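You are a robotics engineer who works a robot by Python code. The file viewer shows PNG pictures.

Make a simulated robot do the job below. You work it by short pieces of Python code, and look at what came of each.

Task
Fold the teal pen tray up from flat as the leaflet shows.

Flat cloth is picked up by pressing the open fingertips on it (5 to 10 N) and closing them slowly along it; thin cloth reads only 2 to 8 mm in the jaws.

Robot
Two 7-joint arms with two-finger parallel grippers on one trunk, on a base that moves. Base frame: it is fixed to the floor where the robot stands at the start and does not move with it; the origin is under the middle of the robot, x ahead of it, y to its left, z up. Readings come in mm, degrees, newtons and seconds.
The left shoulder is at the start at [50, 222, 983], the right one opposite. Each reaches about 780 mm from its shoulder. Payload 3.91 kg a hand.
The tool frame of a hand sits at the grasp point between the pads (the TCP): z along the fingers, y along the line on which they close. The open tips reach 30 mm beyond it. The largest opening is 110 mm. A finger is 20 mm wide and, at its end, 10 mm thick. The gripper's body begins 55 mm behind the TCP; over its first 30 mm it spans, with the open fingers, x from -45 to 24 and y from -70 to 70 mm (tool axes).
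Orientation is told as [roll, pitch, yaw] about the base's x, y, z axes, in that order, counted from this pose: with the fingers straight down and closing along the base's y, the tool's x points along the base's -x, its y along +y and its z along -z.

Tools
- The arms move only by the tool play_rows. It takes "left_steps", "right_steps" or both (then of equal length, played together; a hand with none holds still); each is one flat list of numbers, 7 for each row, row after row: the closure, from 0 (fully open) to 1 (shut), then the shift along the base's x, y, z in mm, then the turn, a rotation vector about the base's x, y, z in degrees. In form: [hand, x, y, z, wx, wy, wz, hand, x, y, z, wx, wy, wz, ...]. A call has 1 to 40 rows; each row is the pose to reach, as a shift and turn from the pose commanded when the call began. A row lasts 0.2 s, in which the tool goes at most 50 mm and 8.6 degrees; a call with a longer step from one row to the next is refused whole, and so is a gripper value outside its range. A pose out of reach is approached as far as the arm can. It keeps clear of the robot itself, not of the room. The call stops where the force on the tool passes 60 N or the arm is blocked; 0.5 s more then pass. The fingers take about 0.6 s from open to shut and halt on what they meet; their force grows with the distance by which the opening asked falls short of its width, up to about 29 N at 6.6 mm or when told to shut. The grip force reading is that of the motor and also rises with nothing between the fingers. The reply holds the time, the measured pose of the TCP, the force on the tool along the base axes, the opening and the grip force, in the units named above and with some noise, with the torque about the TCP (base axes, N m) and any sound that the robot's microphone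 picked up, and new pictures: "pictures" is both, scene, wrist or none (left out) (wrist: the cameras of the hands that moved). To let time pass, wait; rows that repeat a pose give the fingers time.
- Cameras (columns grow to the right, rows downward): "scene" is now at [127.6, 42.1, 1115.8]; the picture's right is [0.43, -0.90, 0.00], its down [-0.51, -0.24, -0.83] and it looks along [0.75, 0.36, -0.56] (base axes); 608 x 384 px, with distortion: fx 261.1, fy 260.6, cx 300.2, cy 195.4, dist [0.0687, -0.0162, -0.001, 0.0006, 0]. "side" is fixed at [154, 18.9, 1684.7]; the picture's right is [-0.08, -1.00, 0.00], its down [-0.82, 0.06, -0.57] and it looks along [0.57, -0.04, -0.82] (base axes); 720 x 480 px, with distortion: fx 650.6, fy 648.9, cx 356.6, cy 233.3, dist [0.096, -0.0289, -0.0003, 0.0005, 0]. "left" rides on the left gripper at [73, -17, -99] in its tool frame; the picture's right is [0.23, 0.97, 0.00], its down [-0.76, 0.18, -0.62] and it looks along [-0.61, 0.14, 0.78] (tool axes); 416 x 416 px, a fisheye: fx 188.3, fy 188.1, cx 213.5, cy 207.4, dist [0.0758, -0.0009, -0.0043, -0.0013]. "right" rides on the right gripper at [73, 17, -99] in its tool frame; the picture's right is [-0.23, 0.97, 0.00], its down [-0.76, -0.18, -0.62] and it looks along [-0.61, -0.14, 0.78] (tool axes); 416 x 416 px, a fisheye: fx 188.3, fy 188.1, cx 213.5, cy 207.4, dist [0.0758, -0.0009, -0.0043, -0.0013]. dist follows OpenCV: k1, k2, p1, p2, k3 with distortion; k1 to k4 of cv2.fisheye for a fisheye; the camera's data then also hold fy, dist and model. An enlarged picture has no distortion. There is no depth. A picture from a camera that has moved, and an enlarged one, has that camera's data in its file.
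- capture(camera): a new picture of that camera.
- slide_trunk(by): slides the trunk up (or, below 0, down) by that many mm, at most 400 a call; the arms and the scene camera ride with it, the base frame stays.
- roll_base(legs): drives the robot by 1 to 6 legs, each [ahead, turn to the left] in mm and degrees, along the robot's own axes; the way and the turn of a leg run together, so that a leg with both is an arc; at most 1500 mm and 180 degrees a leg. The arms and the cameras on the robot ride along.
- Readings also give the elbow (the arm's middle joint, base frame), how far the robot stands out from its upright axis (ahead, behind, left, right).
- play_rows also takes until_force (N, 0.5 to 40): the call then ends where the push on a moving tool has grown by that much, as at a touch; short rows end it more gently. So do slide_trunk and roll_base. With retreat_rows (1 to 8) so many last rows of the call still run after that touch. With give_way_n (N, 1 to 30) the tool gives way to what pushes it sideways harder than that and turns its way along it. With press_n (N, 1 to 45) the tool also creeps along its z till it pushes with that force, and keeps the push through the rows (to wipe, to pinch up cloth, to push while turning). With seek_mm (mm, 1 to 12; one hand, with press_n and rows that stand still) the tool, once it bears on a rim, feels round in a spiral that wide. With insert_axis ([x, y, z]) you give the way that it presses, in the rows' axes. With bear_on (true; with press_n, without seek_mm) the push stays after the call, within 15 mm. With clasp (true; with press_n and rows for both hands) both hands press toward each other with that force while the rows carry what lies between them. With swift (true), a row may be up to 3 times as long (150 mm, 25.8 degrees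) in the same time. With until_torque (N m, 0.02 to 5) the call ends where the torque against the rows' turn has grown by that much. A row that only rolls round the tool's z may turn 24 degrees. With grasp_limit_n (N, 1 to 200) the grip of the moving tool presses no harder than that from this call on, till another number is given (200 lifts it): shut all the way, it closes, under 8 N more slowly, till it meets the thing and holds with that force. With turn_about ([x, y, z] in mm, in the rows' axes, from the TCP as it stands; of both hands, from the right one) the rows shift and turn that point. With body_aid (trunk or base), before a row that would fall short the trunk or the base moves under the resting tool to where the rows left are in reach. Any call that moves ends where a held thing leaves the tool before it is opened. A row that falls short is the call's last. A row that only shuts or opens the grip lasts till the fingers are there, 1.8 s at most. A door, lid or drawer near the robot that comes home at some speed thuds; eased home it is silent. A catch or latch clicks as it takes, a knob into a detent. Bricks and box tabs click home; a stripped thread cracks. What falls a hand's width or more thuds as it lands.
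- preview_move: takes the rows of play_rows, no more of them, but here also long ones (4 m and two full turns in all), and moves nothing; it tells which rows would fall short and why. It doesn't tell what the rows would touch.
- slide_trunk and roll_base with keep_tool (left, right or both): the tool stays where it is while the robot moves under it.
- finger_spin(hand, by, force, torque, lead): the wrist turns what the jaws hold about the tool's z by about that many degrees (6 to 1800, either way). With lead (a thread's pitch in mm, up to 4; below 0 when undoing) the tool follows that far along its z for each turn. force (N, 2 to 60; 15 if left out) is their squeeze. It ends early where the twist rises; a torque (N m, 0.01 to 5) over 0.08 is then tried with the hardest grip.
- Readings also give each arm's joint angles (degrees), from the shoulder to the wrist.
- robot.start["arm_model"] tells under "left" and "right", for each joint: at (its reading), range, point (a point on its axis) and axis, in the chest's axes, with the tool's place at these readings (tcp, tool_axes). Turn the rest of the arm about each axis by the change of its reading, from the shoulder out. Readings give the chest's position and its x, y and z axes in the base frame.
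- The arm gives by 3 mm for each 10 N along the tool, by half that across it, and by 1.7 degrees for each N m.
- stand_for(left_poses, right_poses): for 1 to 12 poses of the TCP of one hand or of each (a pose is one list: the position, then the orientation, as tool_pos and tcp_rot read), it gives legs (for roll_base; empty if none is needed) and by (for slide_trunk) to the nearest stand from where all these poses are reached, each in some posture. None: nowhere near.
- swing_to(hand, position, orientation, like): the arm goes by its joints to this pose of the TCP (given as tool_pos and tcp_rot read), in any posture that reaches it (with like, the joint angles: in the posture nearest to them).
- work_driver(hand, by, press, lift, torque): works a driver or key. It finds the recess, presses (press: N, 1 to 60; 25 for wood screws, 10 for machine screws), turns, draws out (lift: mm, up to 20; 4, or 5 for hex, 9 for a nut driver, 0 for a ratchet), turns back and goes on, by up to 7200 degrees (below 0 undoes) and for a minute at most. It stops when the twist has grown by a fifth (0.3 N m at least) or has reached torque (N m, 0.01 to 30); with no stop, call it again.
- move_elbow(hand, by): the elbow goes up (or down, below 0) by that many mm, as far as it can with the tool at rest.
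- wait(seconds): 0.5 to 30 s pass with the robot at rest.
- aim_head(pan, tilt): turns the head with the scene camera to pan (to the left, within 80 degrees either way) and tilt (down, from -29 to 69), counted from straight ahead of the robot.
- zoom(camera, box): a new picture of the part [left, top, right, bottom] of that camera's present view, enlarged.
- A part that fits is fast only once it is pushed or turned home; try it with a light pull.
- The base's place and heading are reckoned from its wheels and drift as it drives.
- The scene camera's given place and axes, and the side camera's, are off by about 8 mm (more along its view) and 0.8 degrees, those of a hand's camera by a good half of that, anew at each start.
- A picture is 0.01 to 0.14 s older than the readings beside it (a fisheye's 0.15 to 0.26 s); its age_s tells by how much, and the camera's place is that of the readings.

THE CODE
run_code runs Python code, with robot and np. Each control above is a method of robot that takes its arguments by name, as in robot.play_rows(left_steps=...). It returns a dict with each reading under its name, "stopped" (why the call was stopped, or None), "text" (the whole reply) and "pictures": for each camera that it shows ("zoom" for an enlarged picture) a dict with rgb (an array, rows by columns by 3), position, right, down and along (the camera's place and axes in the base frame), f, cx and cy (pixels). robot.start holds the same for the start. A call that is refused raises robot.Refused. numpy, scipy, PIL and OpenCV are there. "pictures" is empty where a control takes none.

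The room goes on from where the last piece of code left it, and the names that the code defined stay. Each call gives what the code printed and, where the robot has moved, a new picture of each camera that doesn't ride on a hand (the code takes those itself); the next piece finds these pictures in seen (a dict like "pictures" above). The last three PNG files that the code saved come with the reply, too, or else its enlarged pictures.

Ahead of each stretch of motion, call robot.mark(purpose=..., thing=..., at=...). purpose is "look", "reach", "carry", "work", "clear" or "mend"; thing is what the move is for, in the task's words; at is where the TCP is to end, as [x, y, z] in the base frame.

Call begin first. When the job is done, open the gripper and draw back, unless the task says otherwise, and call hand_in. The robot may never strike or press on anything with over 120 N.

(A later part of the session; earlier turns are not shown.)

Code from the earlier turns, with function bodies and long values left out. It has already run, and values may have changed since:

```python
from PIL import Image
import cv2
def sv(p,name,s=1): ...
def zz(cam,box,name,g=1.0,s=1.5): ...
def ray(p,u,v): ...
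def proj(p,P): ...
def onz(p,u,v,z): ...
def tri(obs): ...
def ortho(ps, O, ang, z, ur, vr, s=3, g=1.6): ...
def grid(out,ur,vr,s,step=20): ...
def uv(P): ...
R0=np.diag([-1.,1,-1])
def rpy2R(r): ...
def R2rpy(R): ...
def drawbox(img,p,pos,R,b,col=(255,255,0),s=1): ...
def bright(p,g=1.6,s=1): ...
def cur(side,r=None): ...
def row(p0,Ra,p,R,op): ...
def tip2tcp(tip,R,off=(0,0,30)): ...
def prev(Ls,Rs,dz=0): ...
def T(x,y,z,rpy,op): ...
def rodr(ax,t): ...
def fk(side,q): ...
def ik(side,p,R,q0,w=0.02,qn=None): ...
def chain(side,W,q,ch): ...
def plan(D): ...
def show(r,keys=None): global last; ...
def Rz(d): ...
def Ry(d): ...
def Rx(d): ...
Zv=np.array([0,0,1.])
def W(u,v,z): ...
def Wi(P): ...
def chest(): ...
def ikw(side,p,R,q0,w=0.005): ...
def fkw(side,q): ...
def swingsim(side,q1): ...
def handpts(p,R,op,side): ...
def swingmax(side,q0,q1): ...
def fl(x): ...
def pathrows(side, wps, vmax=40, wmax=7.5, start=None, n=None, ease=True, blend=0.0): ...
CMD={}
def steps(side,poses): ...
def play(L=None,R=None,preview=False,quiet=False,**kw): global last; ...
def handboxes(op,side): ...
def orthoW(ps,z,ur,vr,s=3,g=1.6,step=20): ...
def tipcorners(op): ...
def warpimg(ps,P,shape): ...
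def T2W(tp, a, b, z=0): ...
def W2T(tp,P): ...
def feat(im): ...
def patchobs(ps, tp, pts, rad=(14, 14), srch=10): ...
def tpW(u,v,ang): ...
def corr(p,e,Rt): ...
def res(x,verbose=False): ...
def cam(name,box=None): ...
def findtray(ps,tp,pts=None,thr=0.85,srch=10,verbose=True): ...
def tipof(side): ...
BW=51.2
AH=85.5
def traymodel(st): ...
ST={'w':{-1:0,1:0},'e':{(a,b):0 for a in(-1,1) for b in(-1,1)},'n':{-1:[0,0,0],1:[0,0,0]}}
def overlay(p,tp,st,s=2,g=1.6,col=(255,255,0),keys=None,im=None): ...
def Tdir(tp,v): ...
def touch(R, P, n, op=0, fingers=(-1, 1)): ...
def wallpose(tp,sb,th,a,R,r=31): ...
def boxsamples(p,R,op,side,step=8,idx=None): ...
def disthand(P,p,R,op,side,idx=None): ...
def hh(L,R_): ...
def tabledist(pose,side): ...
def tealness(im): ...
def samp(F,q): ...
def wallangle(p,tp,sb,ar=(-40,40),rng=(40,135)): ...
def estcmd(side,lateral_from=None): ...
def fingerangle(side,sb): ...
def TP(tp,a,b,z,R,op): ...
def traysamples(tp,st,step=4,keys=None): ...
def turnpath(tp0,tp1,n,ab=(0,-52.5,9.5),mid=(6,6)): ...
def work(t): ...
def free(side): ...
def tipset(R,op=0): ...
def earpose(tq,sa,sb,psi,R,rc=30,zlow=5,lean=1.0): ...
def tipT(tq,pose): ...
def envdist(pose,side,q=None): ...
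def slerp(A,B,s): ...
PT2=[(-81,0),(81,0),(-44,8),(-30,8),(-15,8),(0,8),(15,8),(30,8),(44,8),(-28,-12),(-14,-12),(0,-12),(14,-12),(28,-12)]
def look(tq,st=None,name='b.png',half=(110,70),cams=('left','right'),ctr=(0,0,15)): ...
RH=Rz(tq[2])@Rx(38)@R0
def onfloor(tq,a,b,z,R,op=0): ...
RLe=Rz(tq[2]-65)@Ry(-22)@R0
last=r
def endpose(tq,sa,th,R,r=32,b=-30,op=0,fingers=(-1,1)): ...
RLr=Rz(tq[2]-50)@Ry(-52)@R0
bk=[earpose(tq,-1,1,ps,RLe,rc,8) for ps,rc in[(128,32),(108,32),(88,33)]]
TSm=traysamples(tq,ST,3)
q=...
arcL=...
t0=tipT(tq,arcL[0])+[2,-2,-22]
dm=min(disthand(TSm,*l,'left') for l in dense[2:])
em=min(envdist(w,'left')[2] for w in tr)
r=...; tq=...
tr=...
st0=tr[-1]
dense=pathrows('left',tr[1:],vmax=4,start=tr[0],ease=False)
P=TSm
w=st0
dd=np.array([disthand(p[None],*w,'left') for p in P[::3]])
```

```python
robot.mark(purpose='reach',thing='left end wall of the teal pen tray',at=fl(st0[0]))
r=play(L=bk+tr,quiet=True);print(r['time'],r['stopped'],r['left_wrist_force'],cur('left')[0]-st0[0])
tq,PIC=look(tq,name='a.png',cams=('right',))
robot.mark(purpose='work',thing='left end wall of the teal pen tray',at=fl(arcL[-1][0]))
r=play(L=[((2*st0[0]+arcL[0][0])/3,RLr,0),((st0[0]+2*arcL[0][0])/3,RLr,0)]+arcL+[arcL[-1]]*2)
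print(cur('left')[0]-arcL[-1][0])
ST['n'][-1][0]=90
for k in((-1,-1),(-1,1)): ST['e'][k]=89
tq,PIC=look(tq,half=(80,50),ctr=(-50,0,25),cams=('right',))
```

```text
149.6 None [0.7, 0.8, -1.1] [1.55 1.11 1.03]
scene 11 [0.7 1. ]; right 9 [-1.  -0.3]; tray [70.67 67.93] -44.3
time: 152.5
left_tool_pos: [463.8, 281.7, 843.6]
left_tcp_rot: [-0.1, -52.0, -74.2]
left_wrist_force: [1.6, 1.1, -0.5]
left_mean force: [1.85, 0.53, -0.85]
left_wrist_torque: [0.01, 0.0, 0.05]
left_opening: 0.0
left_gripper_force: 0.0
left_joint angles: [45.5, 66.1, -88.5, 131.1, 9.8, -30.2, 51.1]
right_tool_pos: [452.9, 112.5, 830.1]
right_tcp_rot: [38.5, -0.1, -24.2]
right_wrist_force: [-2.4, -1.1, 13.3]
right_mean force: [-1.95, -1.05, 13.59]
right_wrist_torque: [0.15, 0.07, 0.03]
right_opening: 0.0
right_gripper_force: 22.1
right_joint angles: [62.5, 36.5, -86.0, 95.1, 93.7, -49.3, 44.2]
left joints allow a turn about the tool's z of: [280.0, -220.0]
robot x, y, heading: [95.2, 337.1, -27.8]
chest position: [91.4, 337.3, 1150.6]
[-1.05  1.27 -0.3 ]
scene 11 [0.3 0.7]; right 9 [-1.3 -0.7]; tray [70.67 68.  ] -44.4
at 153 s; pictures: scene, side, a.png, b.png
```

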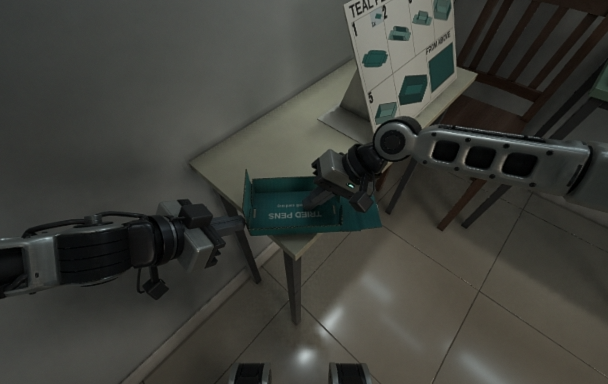

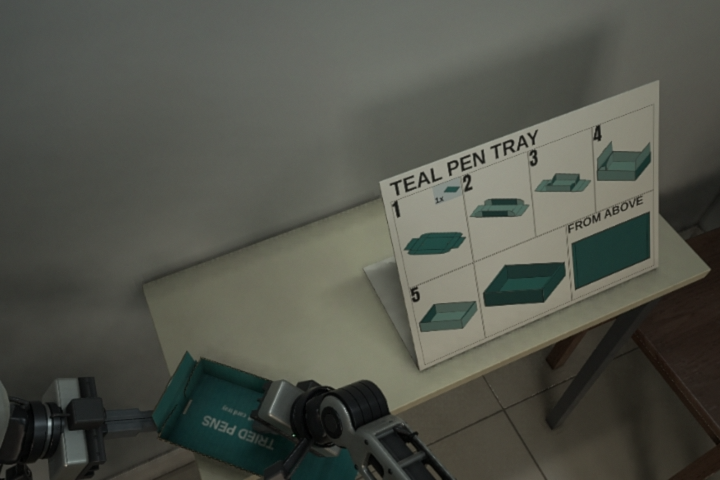

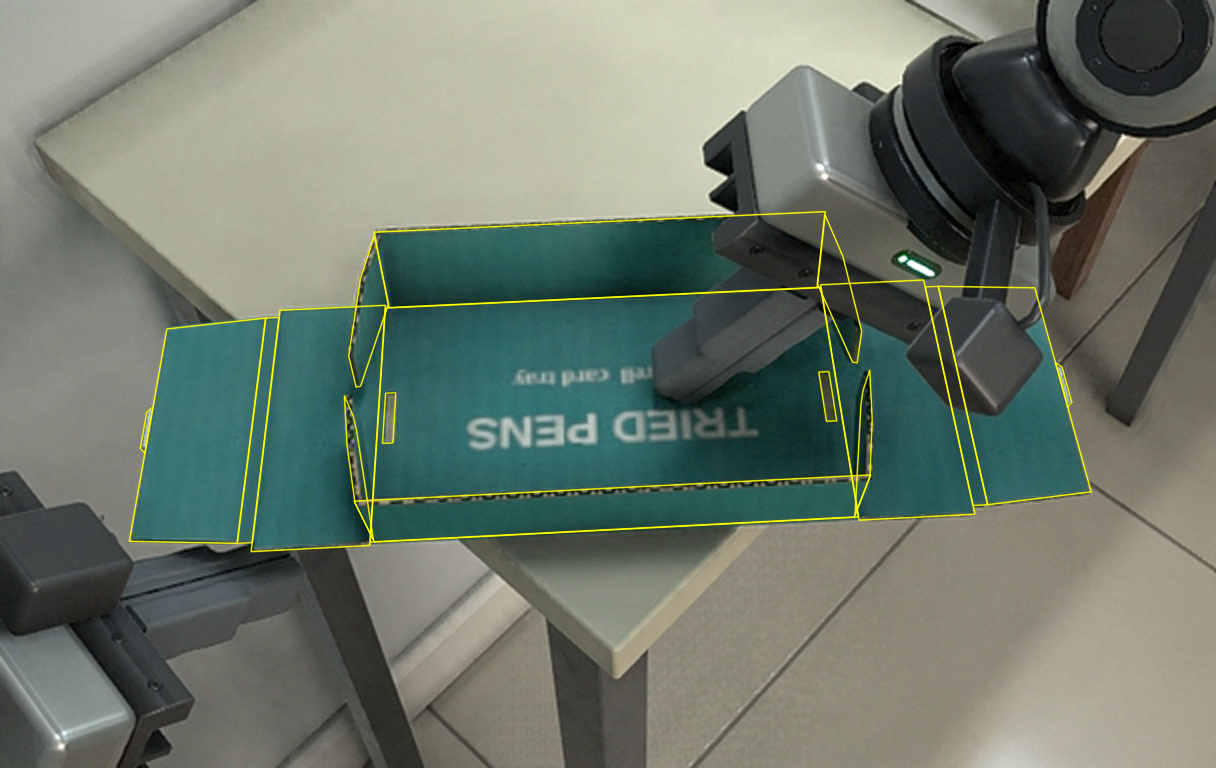

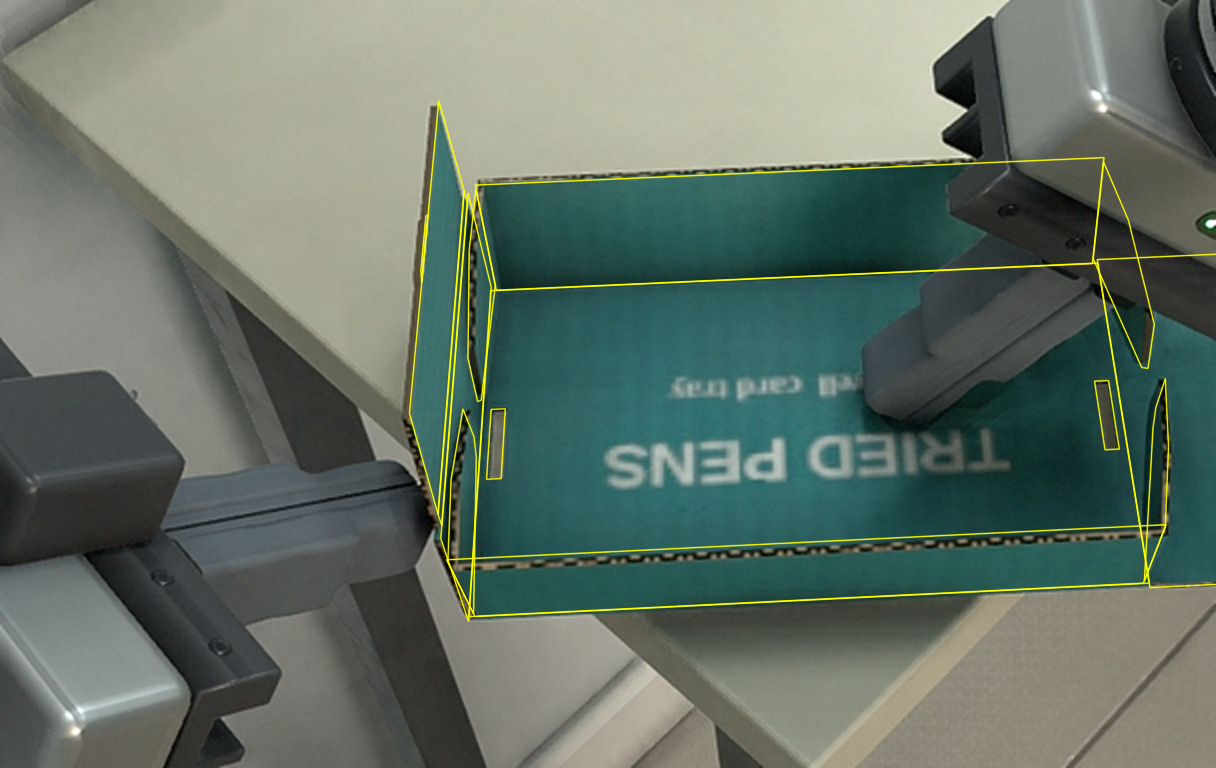

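```python
ST['w']={-1:80,1:83};ST['n'][-1]=[50,3,2];ST['e'][-1,-1]=ST['e'][-1,1]=81
RLh=Rz(tq[2]-70)@Ry(-16)@R0
free('left')
bk=[endpose(tq,-1,th,RLr,r_,b_) for th,r_,b_ in[(80,32,-38),(62,32,-39),(44,33,-42)]]
Lr=bk+pathrows('left',[TP(tq,-124,-72,16,RLr,0),TP(tq,-108,-84,46,slerp(RLr,RLh,.3),0),onfloor(tq,-72,-66,56,slerp(RLr,RLh,.7)),onfloor(tq,-46,-20,52,RLh),onfloor(tq,-40,4,8,RLh)],vmax=19,start=bk[-1],ease=False)+[onfloor(tq,-40,5,z_,RLh) for z_ in(2,-2,-5.5)]
def RT(tq,sa,t): return Rz(tq[2])@Rx(sa*t)@R0
def fpose(tq,sa,t,op,a,z,which,b=-10):
    # which: 'ib' inner finger back corner, 'ip' inner pad corner, 'op' outer pad corner (tip edge at a,z; a counted outward)
    R=RT(tq,sa,t);y={'ib':op/2+10,'ip':op/2,'op':-op/2}[which]*sa
    return (T2W(tq,sa*a,b,z)-R@[0,y,30],R,op)
R0s=(*CMD['right'],0)
Rr=[R0s]*3+pathrows('right',[onfloor(tq,34,6,20,RH),onfloor(tq,62,2,50,RH),onfloor(tq,115,-6,48,RT(tq,1,46)),fpose(tq,1,55,0,178,26,'ib'),fpose(tq,1,55,0,183,-4,'ib'),fpose(tq,1,55,0,172,-22,'ib'),fpose(tq,1,55,0,153,-25,'ib')],vmax=20,start=R0s)
n=max(len(Lr),len(Rr));Lr+=[Lr[-1]]*(n-len(Lr));Rr+=[Rr[-1]]*(n-len(Rr))
TSm=traysamples(tq,ST,3,keys=lambda k:k!='floor')
print([round(disthand(TSm,*l,'left')) for l in Lr]);print([round(disthand(TSm,*l,'right')) for l in Rr]);print([round(hh(l,r_)) for l,r_ in zip(Lr,Rr)])
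print(np.min([envdist(w,'right') for w in Rr[5:]],0),np.min([envdist(w,'left') for w in Lr[:-4]],0))
def raisepath(tq,sa,b=-10): return [fpose(tq,sa,55,0,a_,z_,'ib',b) for a_,z_ in[(152,-13),(151,-1),(147,10),(139,18),(128,22),(117,24),(107,27),(97,31),(91,32.5),(86.5,33)]]
def rollpath(tq,sa,b=-10):
    P=[fpose(tq,sa,55,op,a_,z_,'ib',b) for op,a_,z_ in[(8,86,42),(17,82,51),(25,75,56)]]
    P+=[fpose(tq,sa,t,op,a_,z_,'op',b) for t,op,a_,z_ in[(53,29,89,28),(46,33,87.5,28),(38,36,87.5,28),(30,38,87.5,28),(22,38,87.5,28),(14,37,87.5,27),(7,35,87.5,25),(2,33,87.5,21),(0,30,87.5,16),(0,26,87.5,12)]]
    return P
RA=raisepath(tq,1);RO=rollpath(tq,1)
print([round(hh(Lr[-1],w)) for w in RA[-1:]+RO],[envdist(w,'right')[2] for w in RA+RO])
play(L=Lr[::2]+[Lr[-1]],R=Rr[::2]+RA[::2]+RO,preview=True)
```

```text
[-5, -3, 5, 8, 17, 16, 26, 22, 17, 17, 15, 16, 26, 32, 35, 29, 27, 26, 24]
[15, 15, 15, 19, 25, 26, 27, 17, 23, 34, 37, 28, 19, 20, 11, 14, 13, 5, 5]
[118, 126, 134, 144, 157, 164, 172, 174, 176, 179, 183, 190, 198, 211, 212, 207, 193, 183, 182]
[296 102  38] [154 263  25]
[117, 112, 105, 97, 87, 79, 75, 72, 66, 58, 45, 35, 32, 33] [38, 37, 36, 35, 29, 23, 19, 18, 18, 18, 21, 23, 21, 22, 22, 23, 25, 26, 26, 25, 22, 18, 14]
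preview 28 every row is in reach
at 153 s; pictures: scene, side
```

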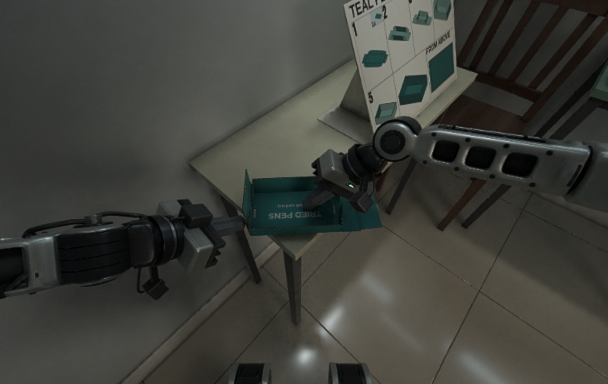

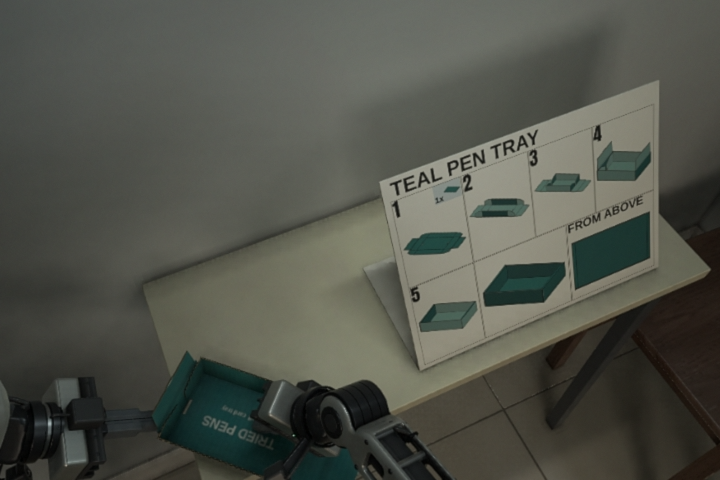

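```python
Rr=[R0s]*3+pathrows('right',[onfloor(tq,34,6,20,RH),onfloor(tq,62,2,50,RH),onfloor(tq,115,-6,48,RT(tq,1,46)),fpose(tq,1,55,0,179,26,'ib'),fpose(tq,1,55,0,185,-6,'ib'),fpose(tq,1,55,0,174,-27,'ib'),fpose(tq,1,55,0,154,-31,'ib')],vmax=20,start=R0s)
robot.mark(purpose='reach',thing='right end wall of the teal pen tray',at=fl(Rr[-1][0]))
r=play(L=Lr,R=Rr)
print(cur('left')[0]-Lr[-1][0],cur('right')[0]-Rr[-1][0])
tq,PIC=look(tq,cams=('left',))
Image.fromarray(overlay(cam('right'),tq,ST,2.5,1.5)).save('a.png')
```

```text
time: 156.7
left_tool_pos: [486.9, 196.3, 833.4]
left_tcp_rot: [-0.2, -16.2, -94.8]
left_wrist_force: [-1.2, 2.1, 10.7]
left_wrist_torque: [0.11, 0.02, 0.0]
left_opening: 0.0
left_gripper_force: 0.1
left_joint angles: [73.2, 34.2, -96.0, 105.2, 70.4, -63.0, 7.0]
right_tool_pos: [377.3, -8.4, 778.1]
right_tcp_rot: [55.1, 0.2, -24.7]
right_wrist_force: [-0.8, 0.0, 0.7]
right_wrist_torque: [0.01, 0.0, 0.01]
right_opening: 0.0
right_gripper_force: 22.6
right_joint angles: [43.7, 52.3, -73.7, 82.0, 128.2, -54.1, -6.4]
left joints allow a turn about the tool's z of: [180.0, -210.0]
right joints allow a turn about the tool's z of: [200.0, -170.0]
robot x, y, heading: [95.1, 337.2, -27.8]
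chest position: [92.0, 335.8, 1152.7]
[ 2.05 -1.1   5.31] [ 0.64 -0.12 -1.92]
scene 12 [ 2. -0.]; left 5 [ 3.7 -1.3]; tray [72.22 66.3 ] -44.6
at 157 s; pictures: scene, side, b.png, a.png
```

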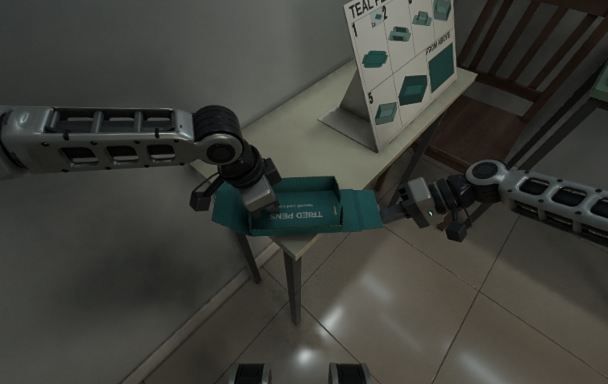

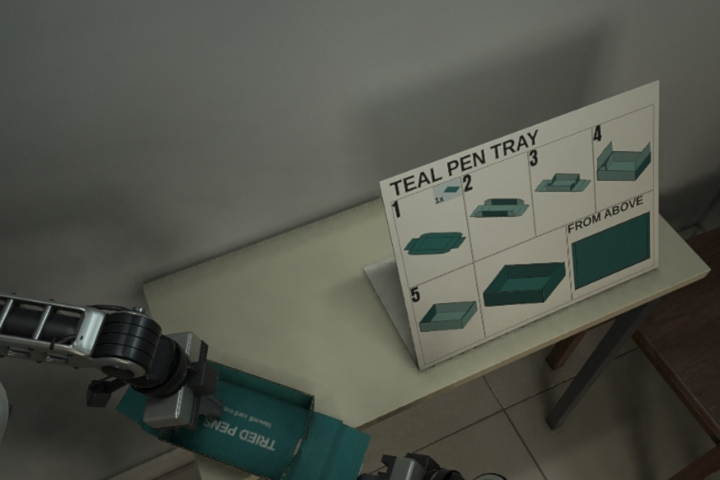

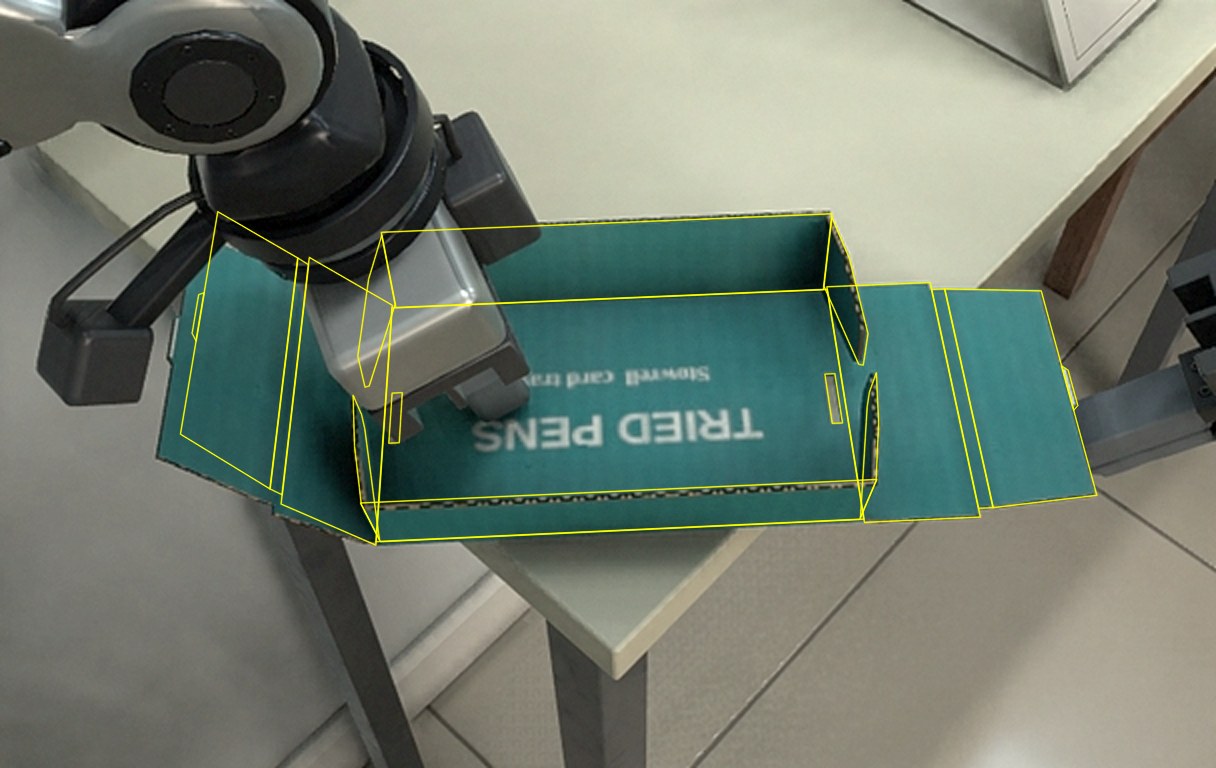

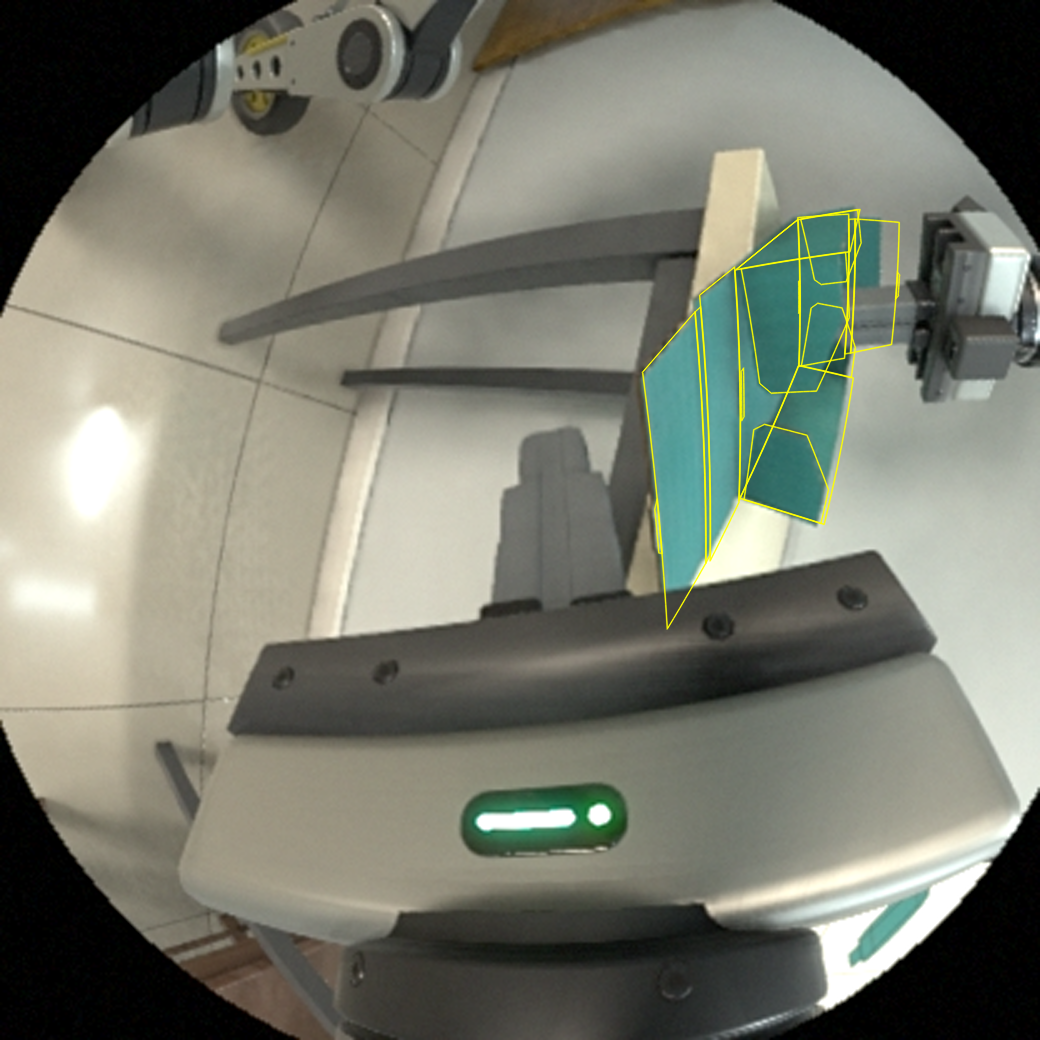

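```python
def edgeangle(p,tq,sb,ar=(-20,70),rng=(60,105)):
    F=tealness(p['rgb']);a=np.linspace(*ar,80);ths=np.arange(*rng,0.5);v=[]
    f=p['rgb'].astype(np.float32);G=cv2.GaussianBlur(f.mean(2),(0,0),0.6)
    for th in ths:
        t=np.radians(th);q=proj(p,T2W(tq,a,np.full(80,sb*(BW+40.2*np.cos(t)+0.8*np.sin(t))),np.full(80,40.2*np.sin(t)-0.8*np.cos(t))))
        s=samp(G,q);v.append(np.abs(np.diff(s)).mean())
    return float(ths[int(np.argmax(np.convolve(v,np.ones(3)/3,'same')))])
def leans(tq,ar=(-20,70)):
    sc_=cam('scene');q2=proj(sc_,T2W(tq,np.mean(ar),0,25))[0];z=cam('scene',[q2[0]-60,q2[1]-38,q2[0]+60,q2[1]+38])
    return edgeangle(z,tq,-1,ar),edgeangle(z,tq,1,ar)
print('leans',leans(tq))
ST['n'][-1]=[39,2,2]
free('right');RA=raisepath(tq,1)
robot.mark(purpose='work',thing='right end wall of the teal pen tray',at=fl(RA[-1][0]))
c=CMD['left']
r=play(R=[fpose(tq,1,55,0,153,-24,'ib')]+RA,L=[(c[0]-2*Zv,c[1],0)])
print(cur('right')[0]-RA[-1][0])
ST['n'][1]=[90,3,3];ST['e'][1,-1]=ST['e'][1,1]=89
tq,PIC=look(tq,half=(80,50),ctr=(50,0,25),cams=('left',))
print('leans',leans(tq))
Image.fromarray(overlay(cam('right'),tq,ST,2.5,1.5)).save('a.png')
```

```text
leans (78.5, 83.0)
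time: 159.2
left_tool_pos: [489.4, 197.5, 832.6]
left_tcp_rot: [0.3, -15.8, -94.7]
left_wrist_force: [3.1, 8.1, 15.3]
left_wrist_torque: [0.27, -0.11, -0.03]
left_opening: 0.0
left_gripper_force: 0.0
left_joint angles: [73.3, 34.3, -96.1, 105.1, 70.2, -63.3, 6.9]
right_tool_pos: [402.3, 50.7, 845.5]
right_tcp_rot: [54.9, -0.2, -25.0]
right_wrist_force: [0.2, -3.4, 2.1]
right_wrist_torque: [0.01, -0.01, -0.03]
right_opening: 0.0
right_gripper_force: 21.9
right_joint angles: [51.7, 52.6, -76.8, 97.0, 120.3, -47.4, 13.2]
left joints allow a turn about the tool's z of: [180.0, -210.0]
right joints allow a turn about the tool's z of: [180.0, -190.0]
robot x, y, heading: [95.2, 337.2, -27.8]
chest position: [91.8, 336.1, 1152.8]
[-1.18 -0.5   1.48]
scene 3 [-4.3  1.7]; tray [66.94 67.14] -44.5
leans (83.5, 75.0)
at 159 s; pictures: scene, side, b.png, a.png
```

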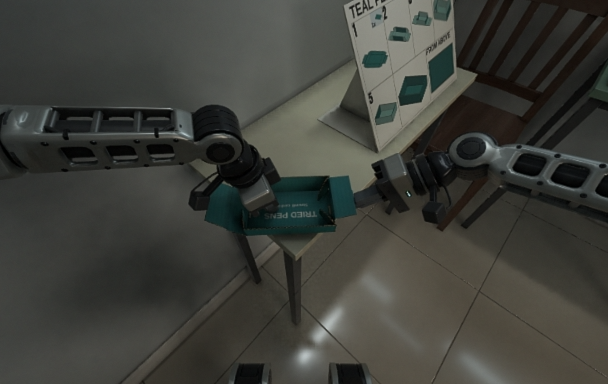

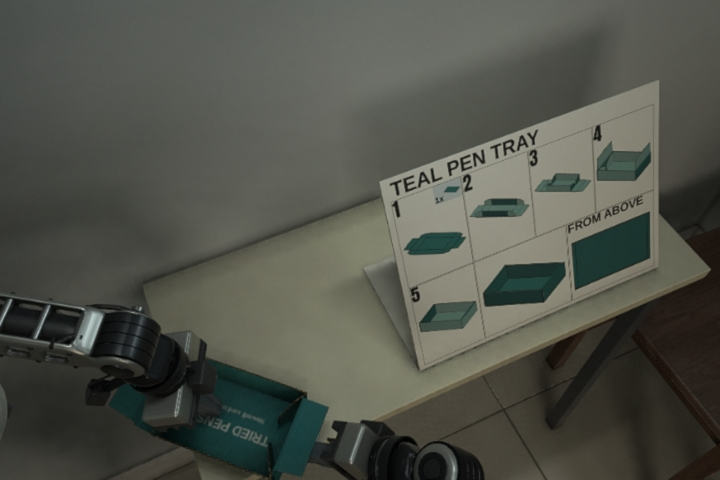

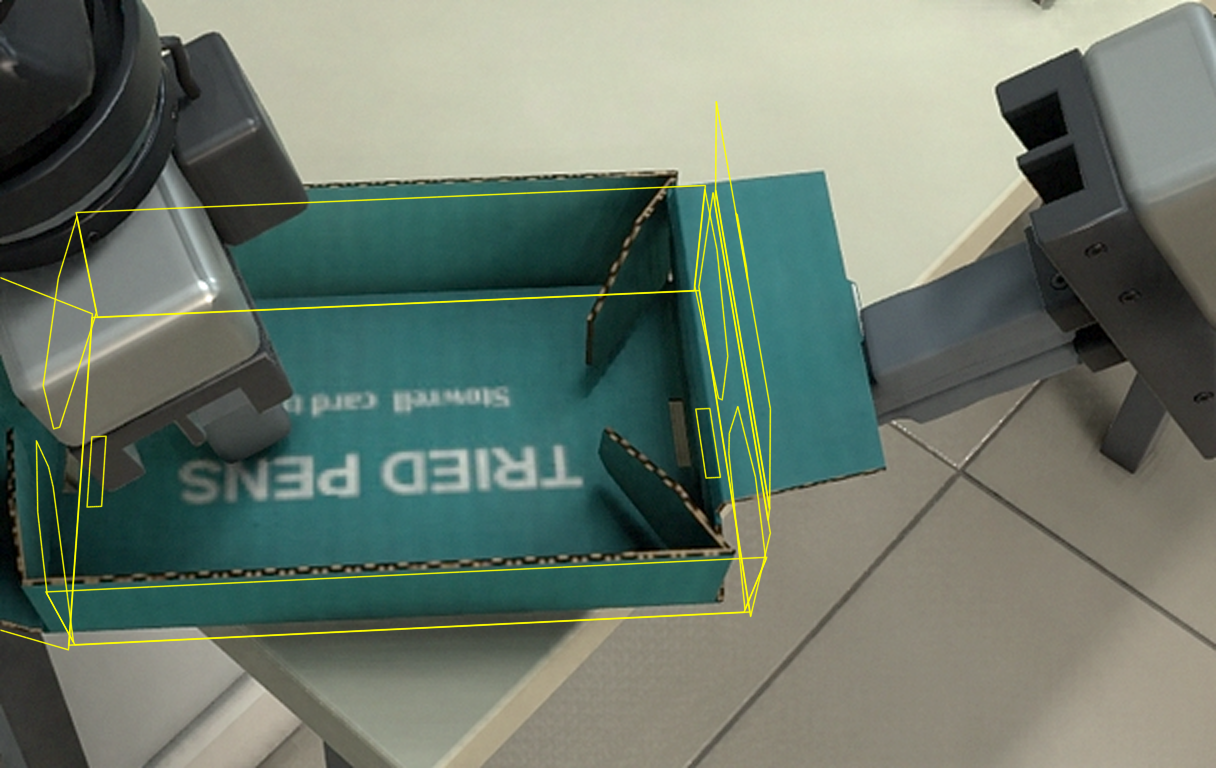

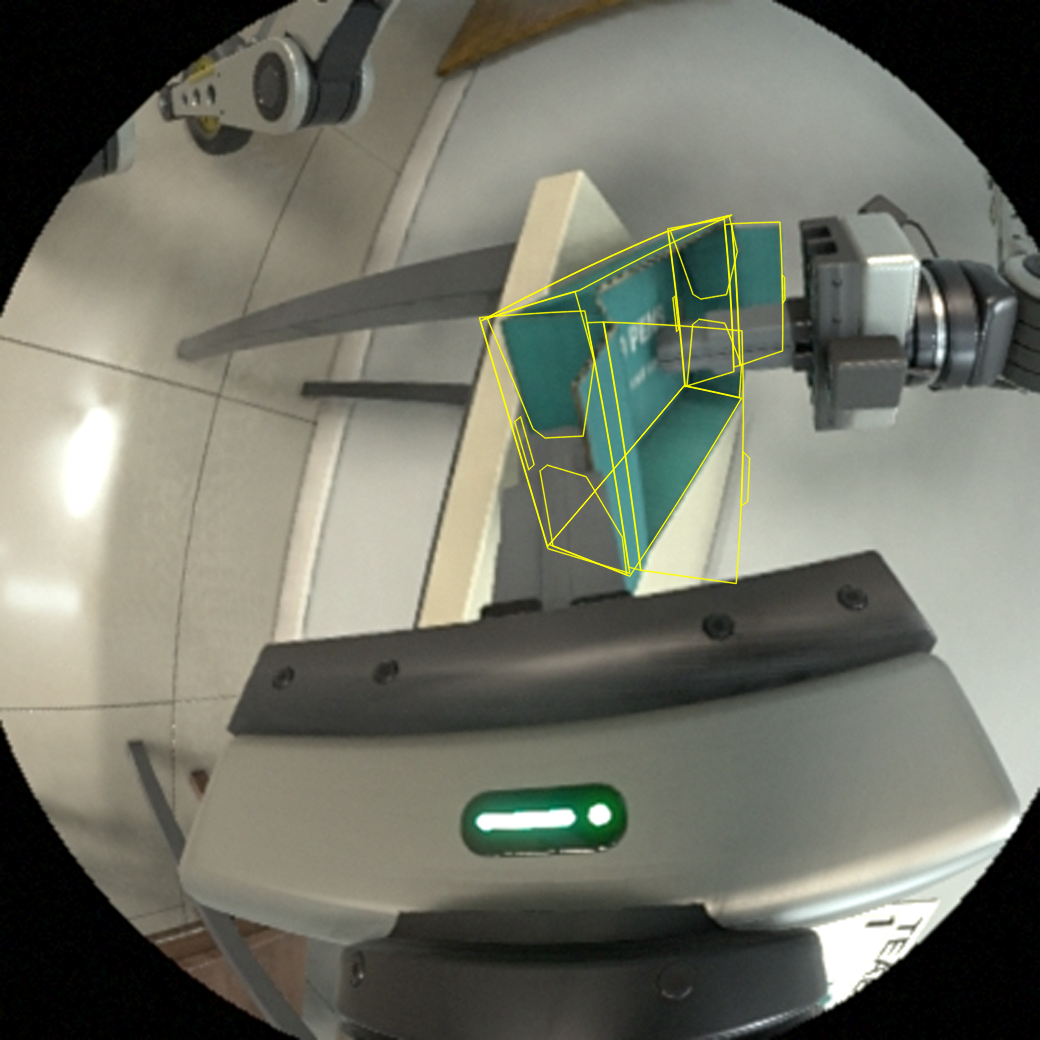

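```python
t0=(tq[0],tq[1],tq[2]+180)
sc_=cam('scene');q2=proj(sc_,T2W(tq,20,0,15))[0];z=cam('scene',[q2[0]-75,q2[1]-48,q2[0]+75,q2[1]+48])
t=findtray([z],t0,PT2,thr=0.88,srch=16);tq=work(t)
print(W2T(tq,tipof('right')[0]),W2T(tq,tipof('left')[0]))
q2=proj(sc_,T2W(tq,95,0,30))[0];z1=cam('scene',[q2[0]-48,q2[1]-32,q2[0]+48,q2[1]+32]);Image.fromarray(bright(z1,2.0,2)).save('a.png')
pr=cam('right');q2=proj(pr,T2W(tq,95,-20,35))[0];z2=cam('right',[q2[0]-70,q2[1]-70,q2[0]+70,q2[1]+70]);Image.fromarray(bright(z2,1.8,2.4)).save('b.png')
z3=cam('side',[240,375,360,479]);Image.fromarray(bright(z3,2.0,1.6)).save('c.png')
```

```text
tray u,v [65.46 75.28] turn 134.9 n 10 res 0.4
[104.42 -11.63  26.25] [-33.41   7.3    1.73]
at 159 s; pictures: a.png, b.png, c.png
```

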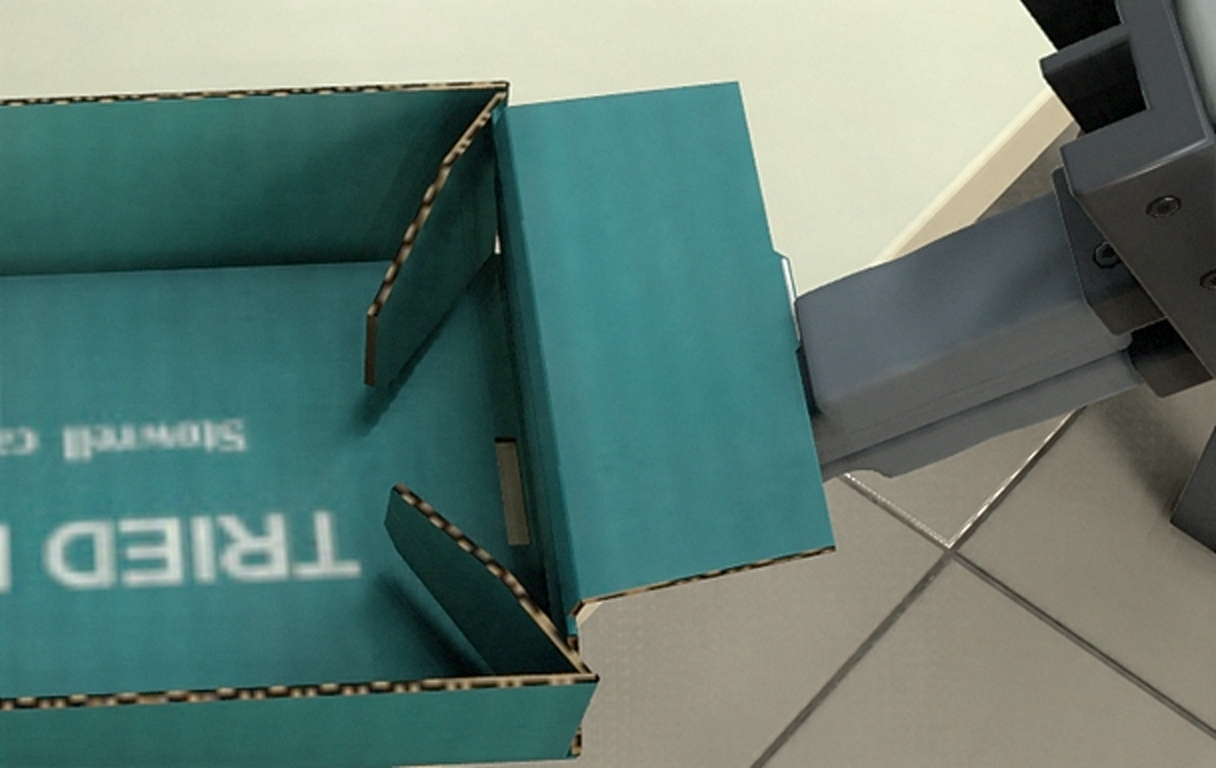

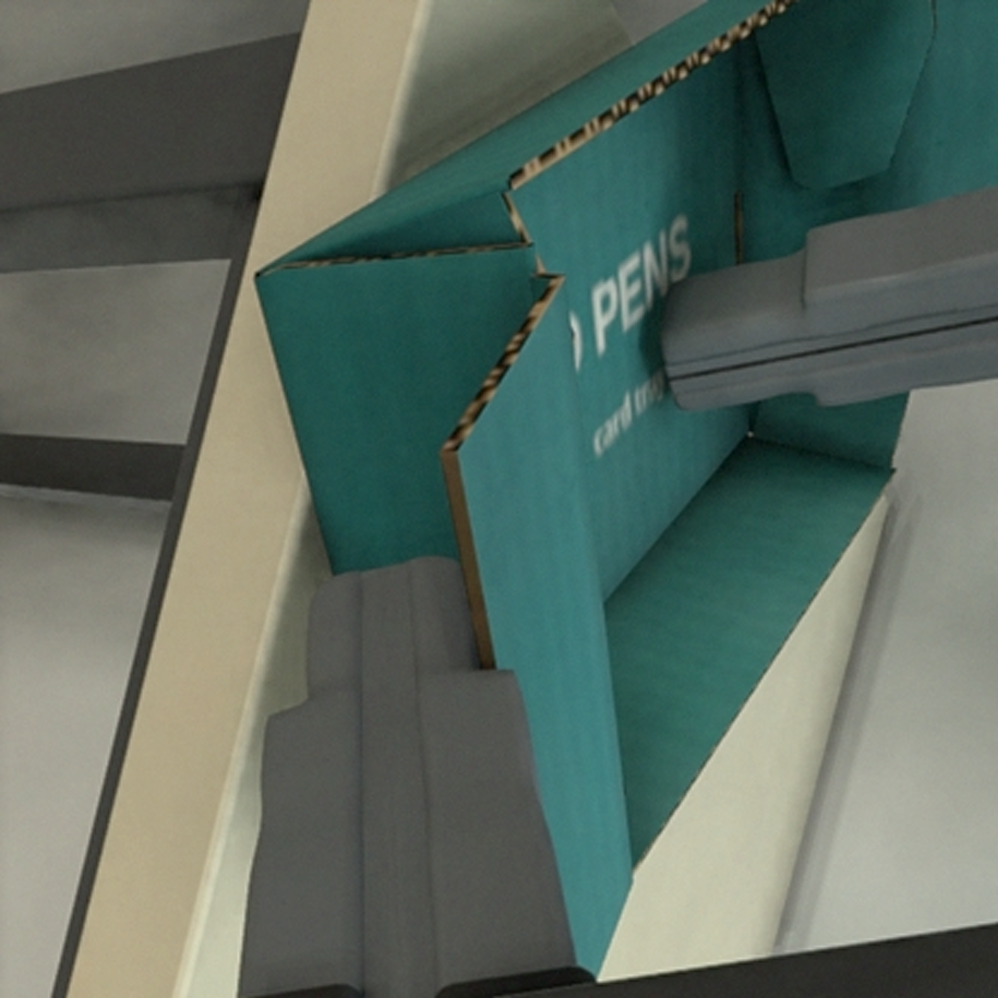

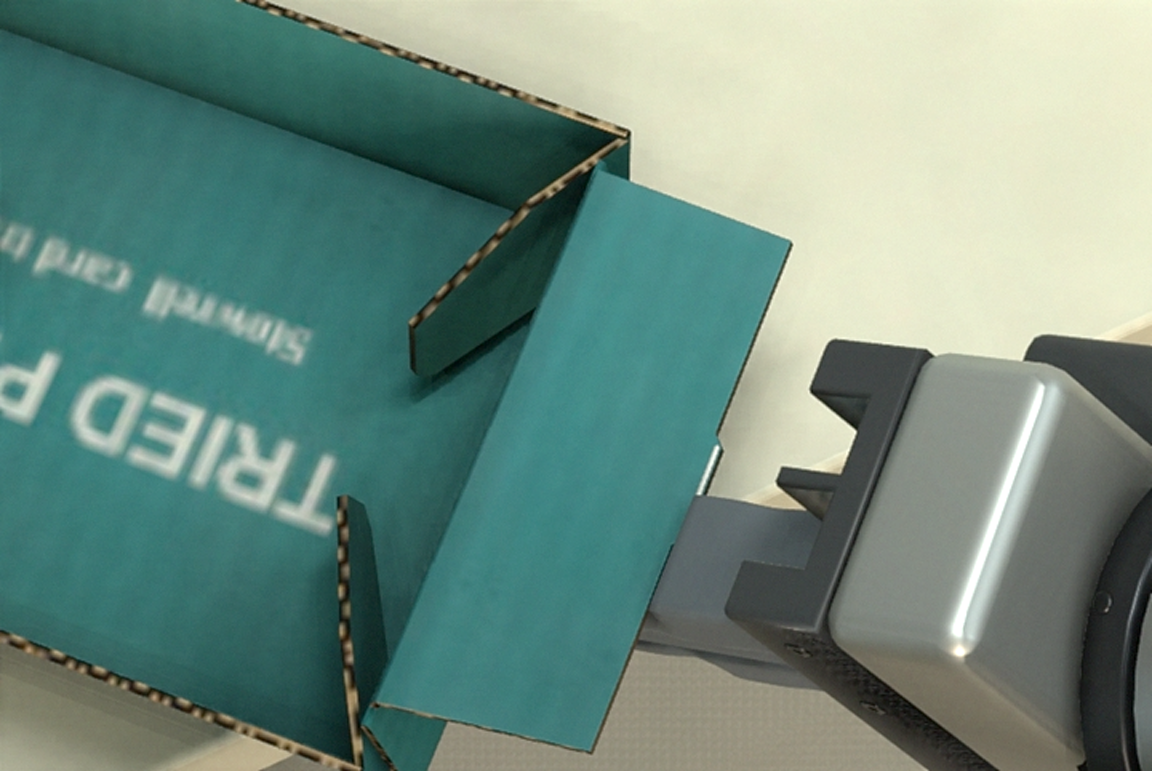

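```python
free('right')
cur_ib=W2T(tq,cur('right')[0]+cur('right')[1]@[0,10,30]);print(cur_ib)
P=[fpose(tq,1,55,0,a_,z_,'ib',-11) for a_,z_ in[(101,38),(102,44),(101,50),(98,55),(94,59)]]
robot.mark(purpose='mend',thing='right inner wall of the teal pen tray',at=fl(P[-1][0]))
r=play(R=P)
def look3(tq,sa=1,st=None,side=True):
    tq,PIC=look(tq,half=(75,48),ctr=(sa*20,0,15),cams=(),name='c.png',st=st)
    sc_=cam('scene');q2=proj(sc_,T2W(tq,sa*80,0,30))[0];z1=cam('scene',[q2[0]-48,q2[1]-32,q2[0]+48,q2[1]+32]);Image.fromarray(bright(z1,2.0,2)).save('a.png')
    h='right' if sa>0 else 'left';pr=cam(h);q2=proj(pr,T2W(tq,sa*78,-15,30))[0];z2=cam(h,[q2[0]-75,q2[1]-75,q2[0]+75,q2[1]+75]);Image.fromarray(bright(z2,1.8,2.4)).save('b.png')
    return tq,z1,z2
tq,z1,z2=look3(tq)
```

```text
[ 98.67 -11.7   34.43]
time: 160.7
left_tool_pos: [488.4, 198.1, 832.4]
left_tcp_rot: [0.2, -16.0, -94.7]
left_wrist_force: [1.9, 5.9, 15.5]
left_wrist_torque: [0.18, -0.01, 0.0]
left_opening: 0.0
left_gripper_force: 0.0
left_joint angles: [73.2, 34.2, -96.0, 105.0, 70.3, -63.2, 6.9]
right_tool_pos: [405.3, 56.7, 869.3]
right_tcp_rot: [54.9, 0.0, -25.3]
right_wrist_force: [-0.3, -0.5, -1.2]
right_wrist_torque: [-0.01, 0.04, 0.0]
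right_opening: 0.0
right_gripper_force: 22.8
right_joint angles: [54.1, 53.5, -76.5, 100.5, 118.9, -47.4, 18.3]
right joints allow a turn about the tool's z of: [180.0, -190.0]
robot x, y, heading: [95.1, 337.2, -27.8]
chest position: [91.9, 336.0, 1152.9]
scene 10 [1.  0.3]; tray [66.45 74.69] -45.3
at 161 s; pictures: scene, side, c.png, a.png, b.png
```

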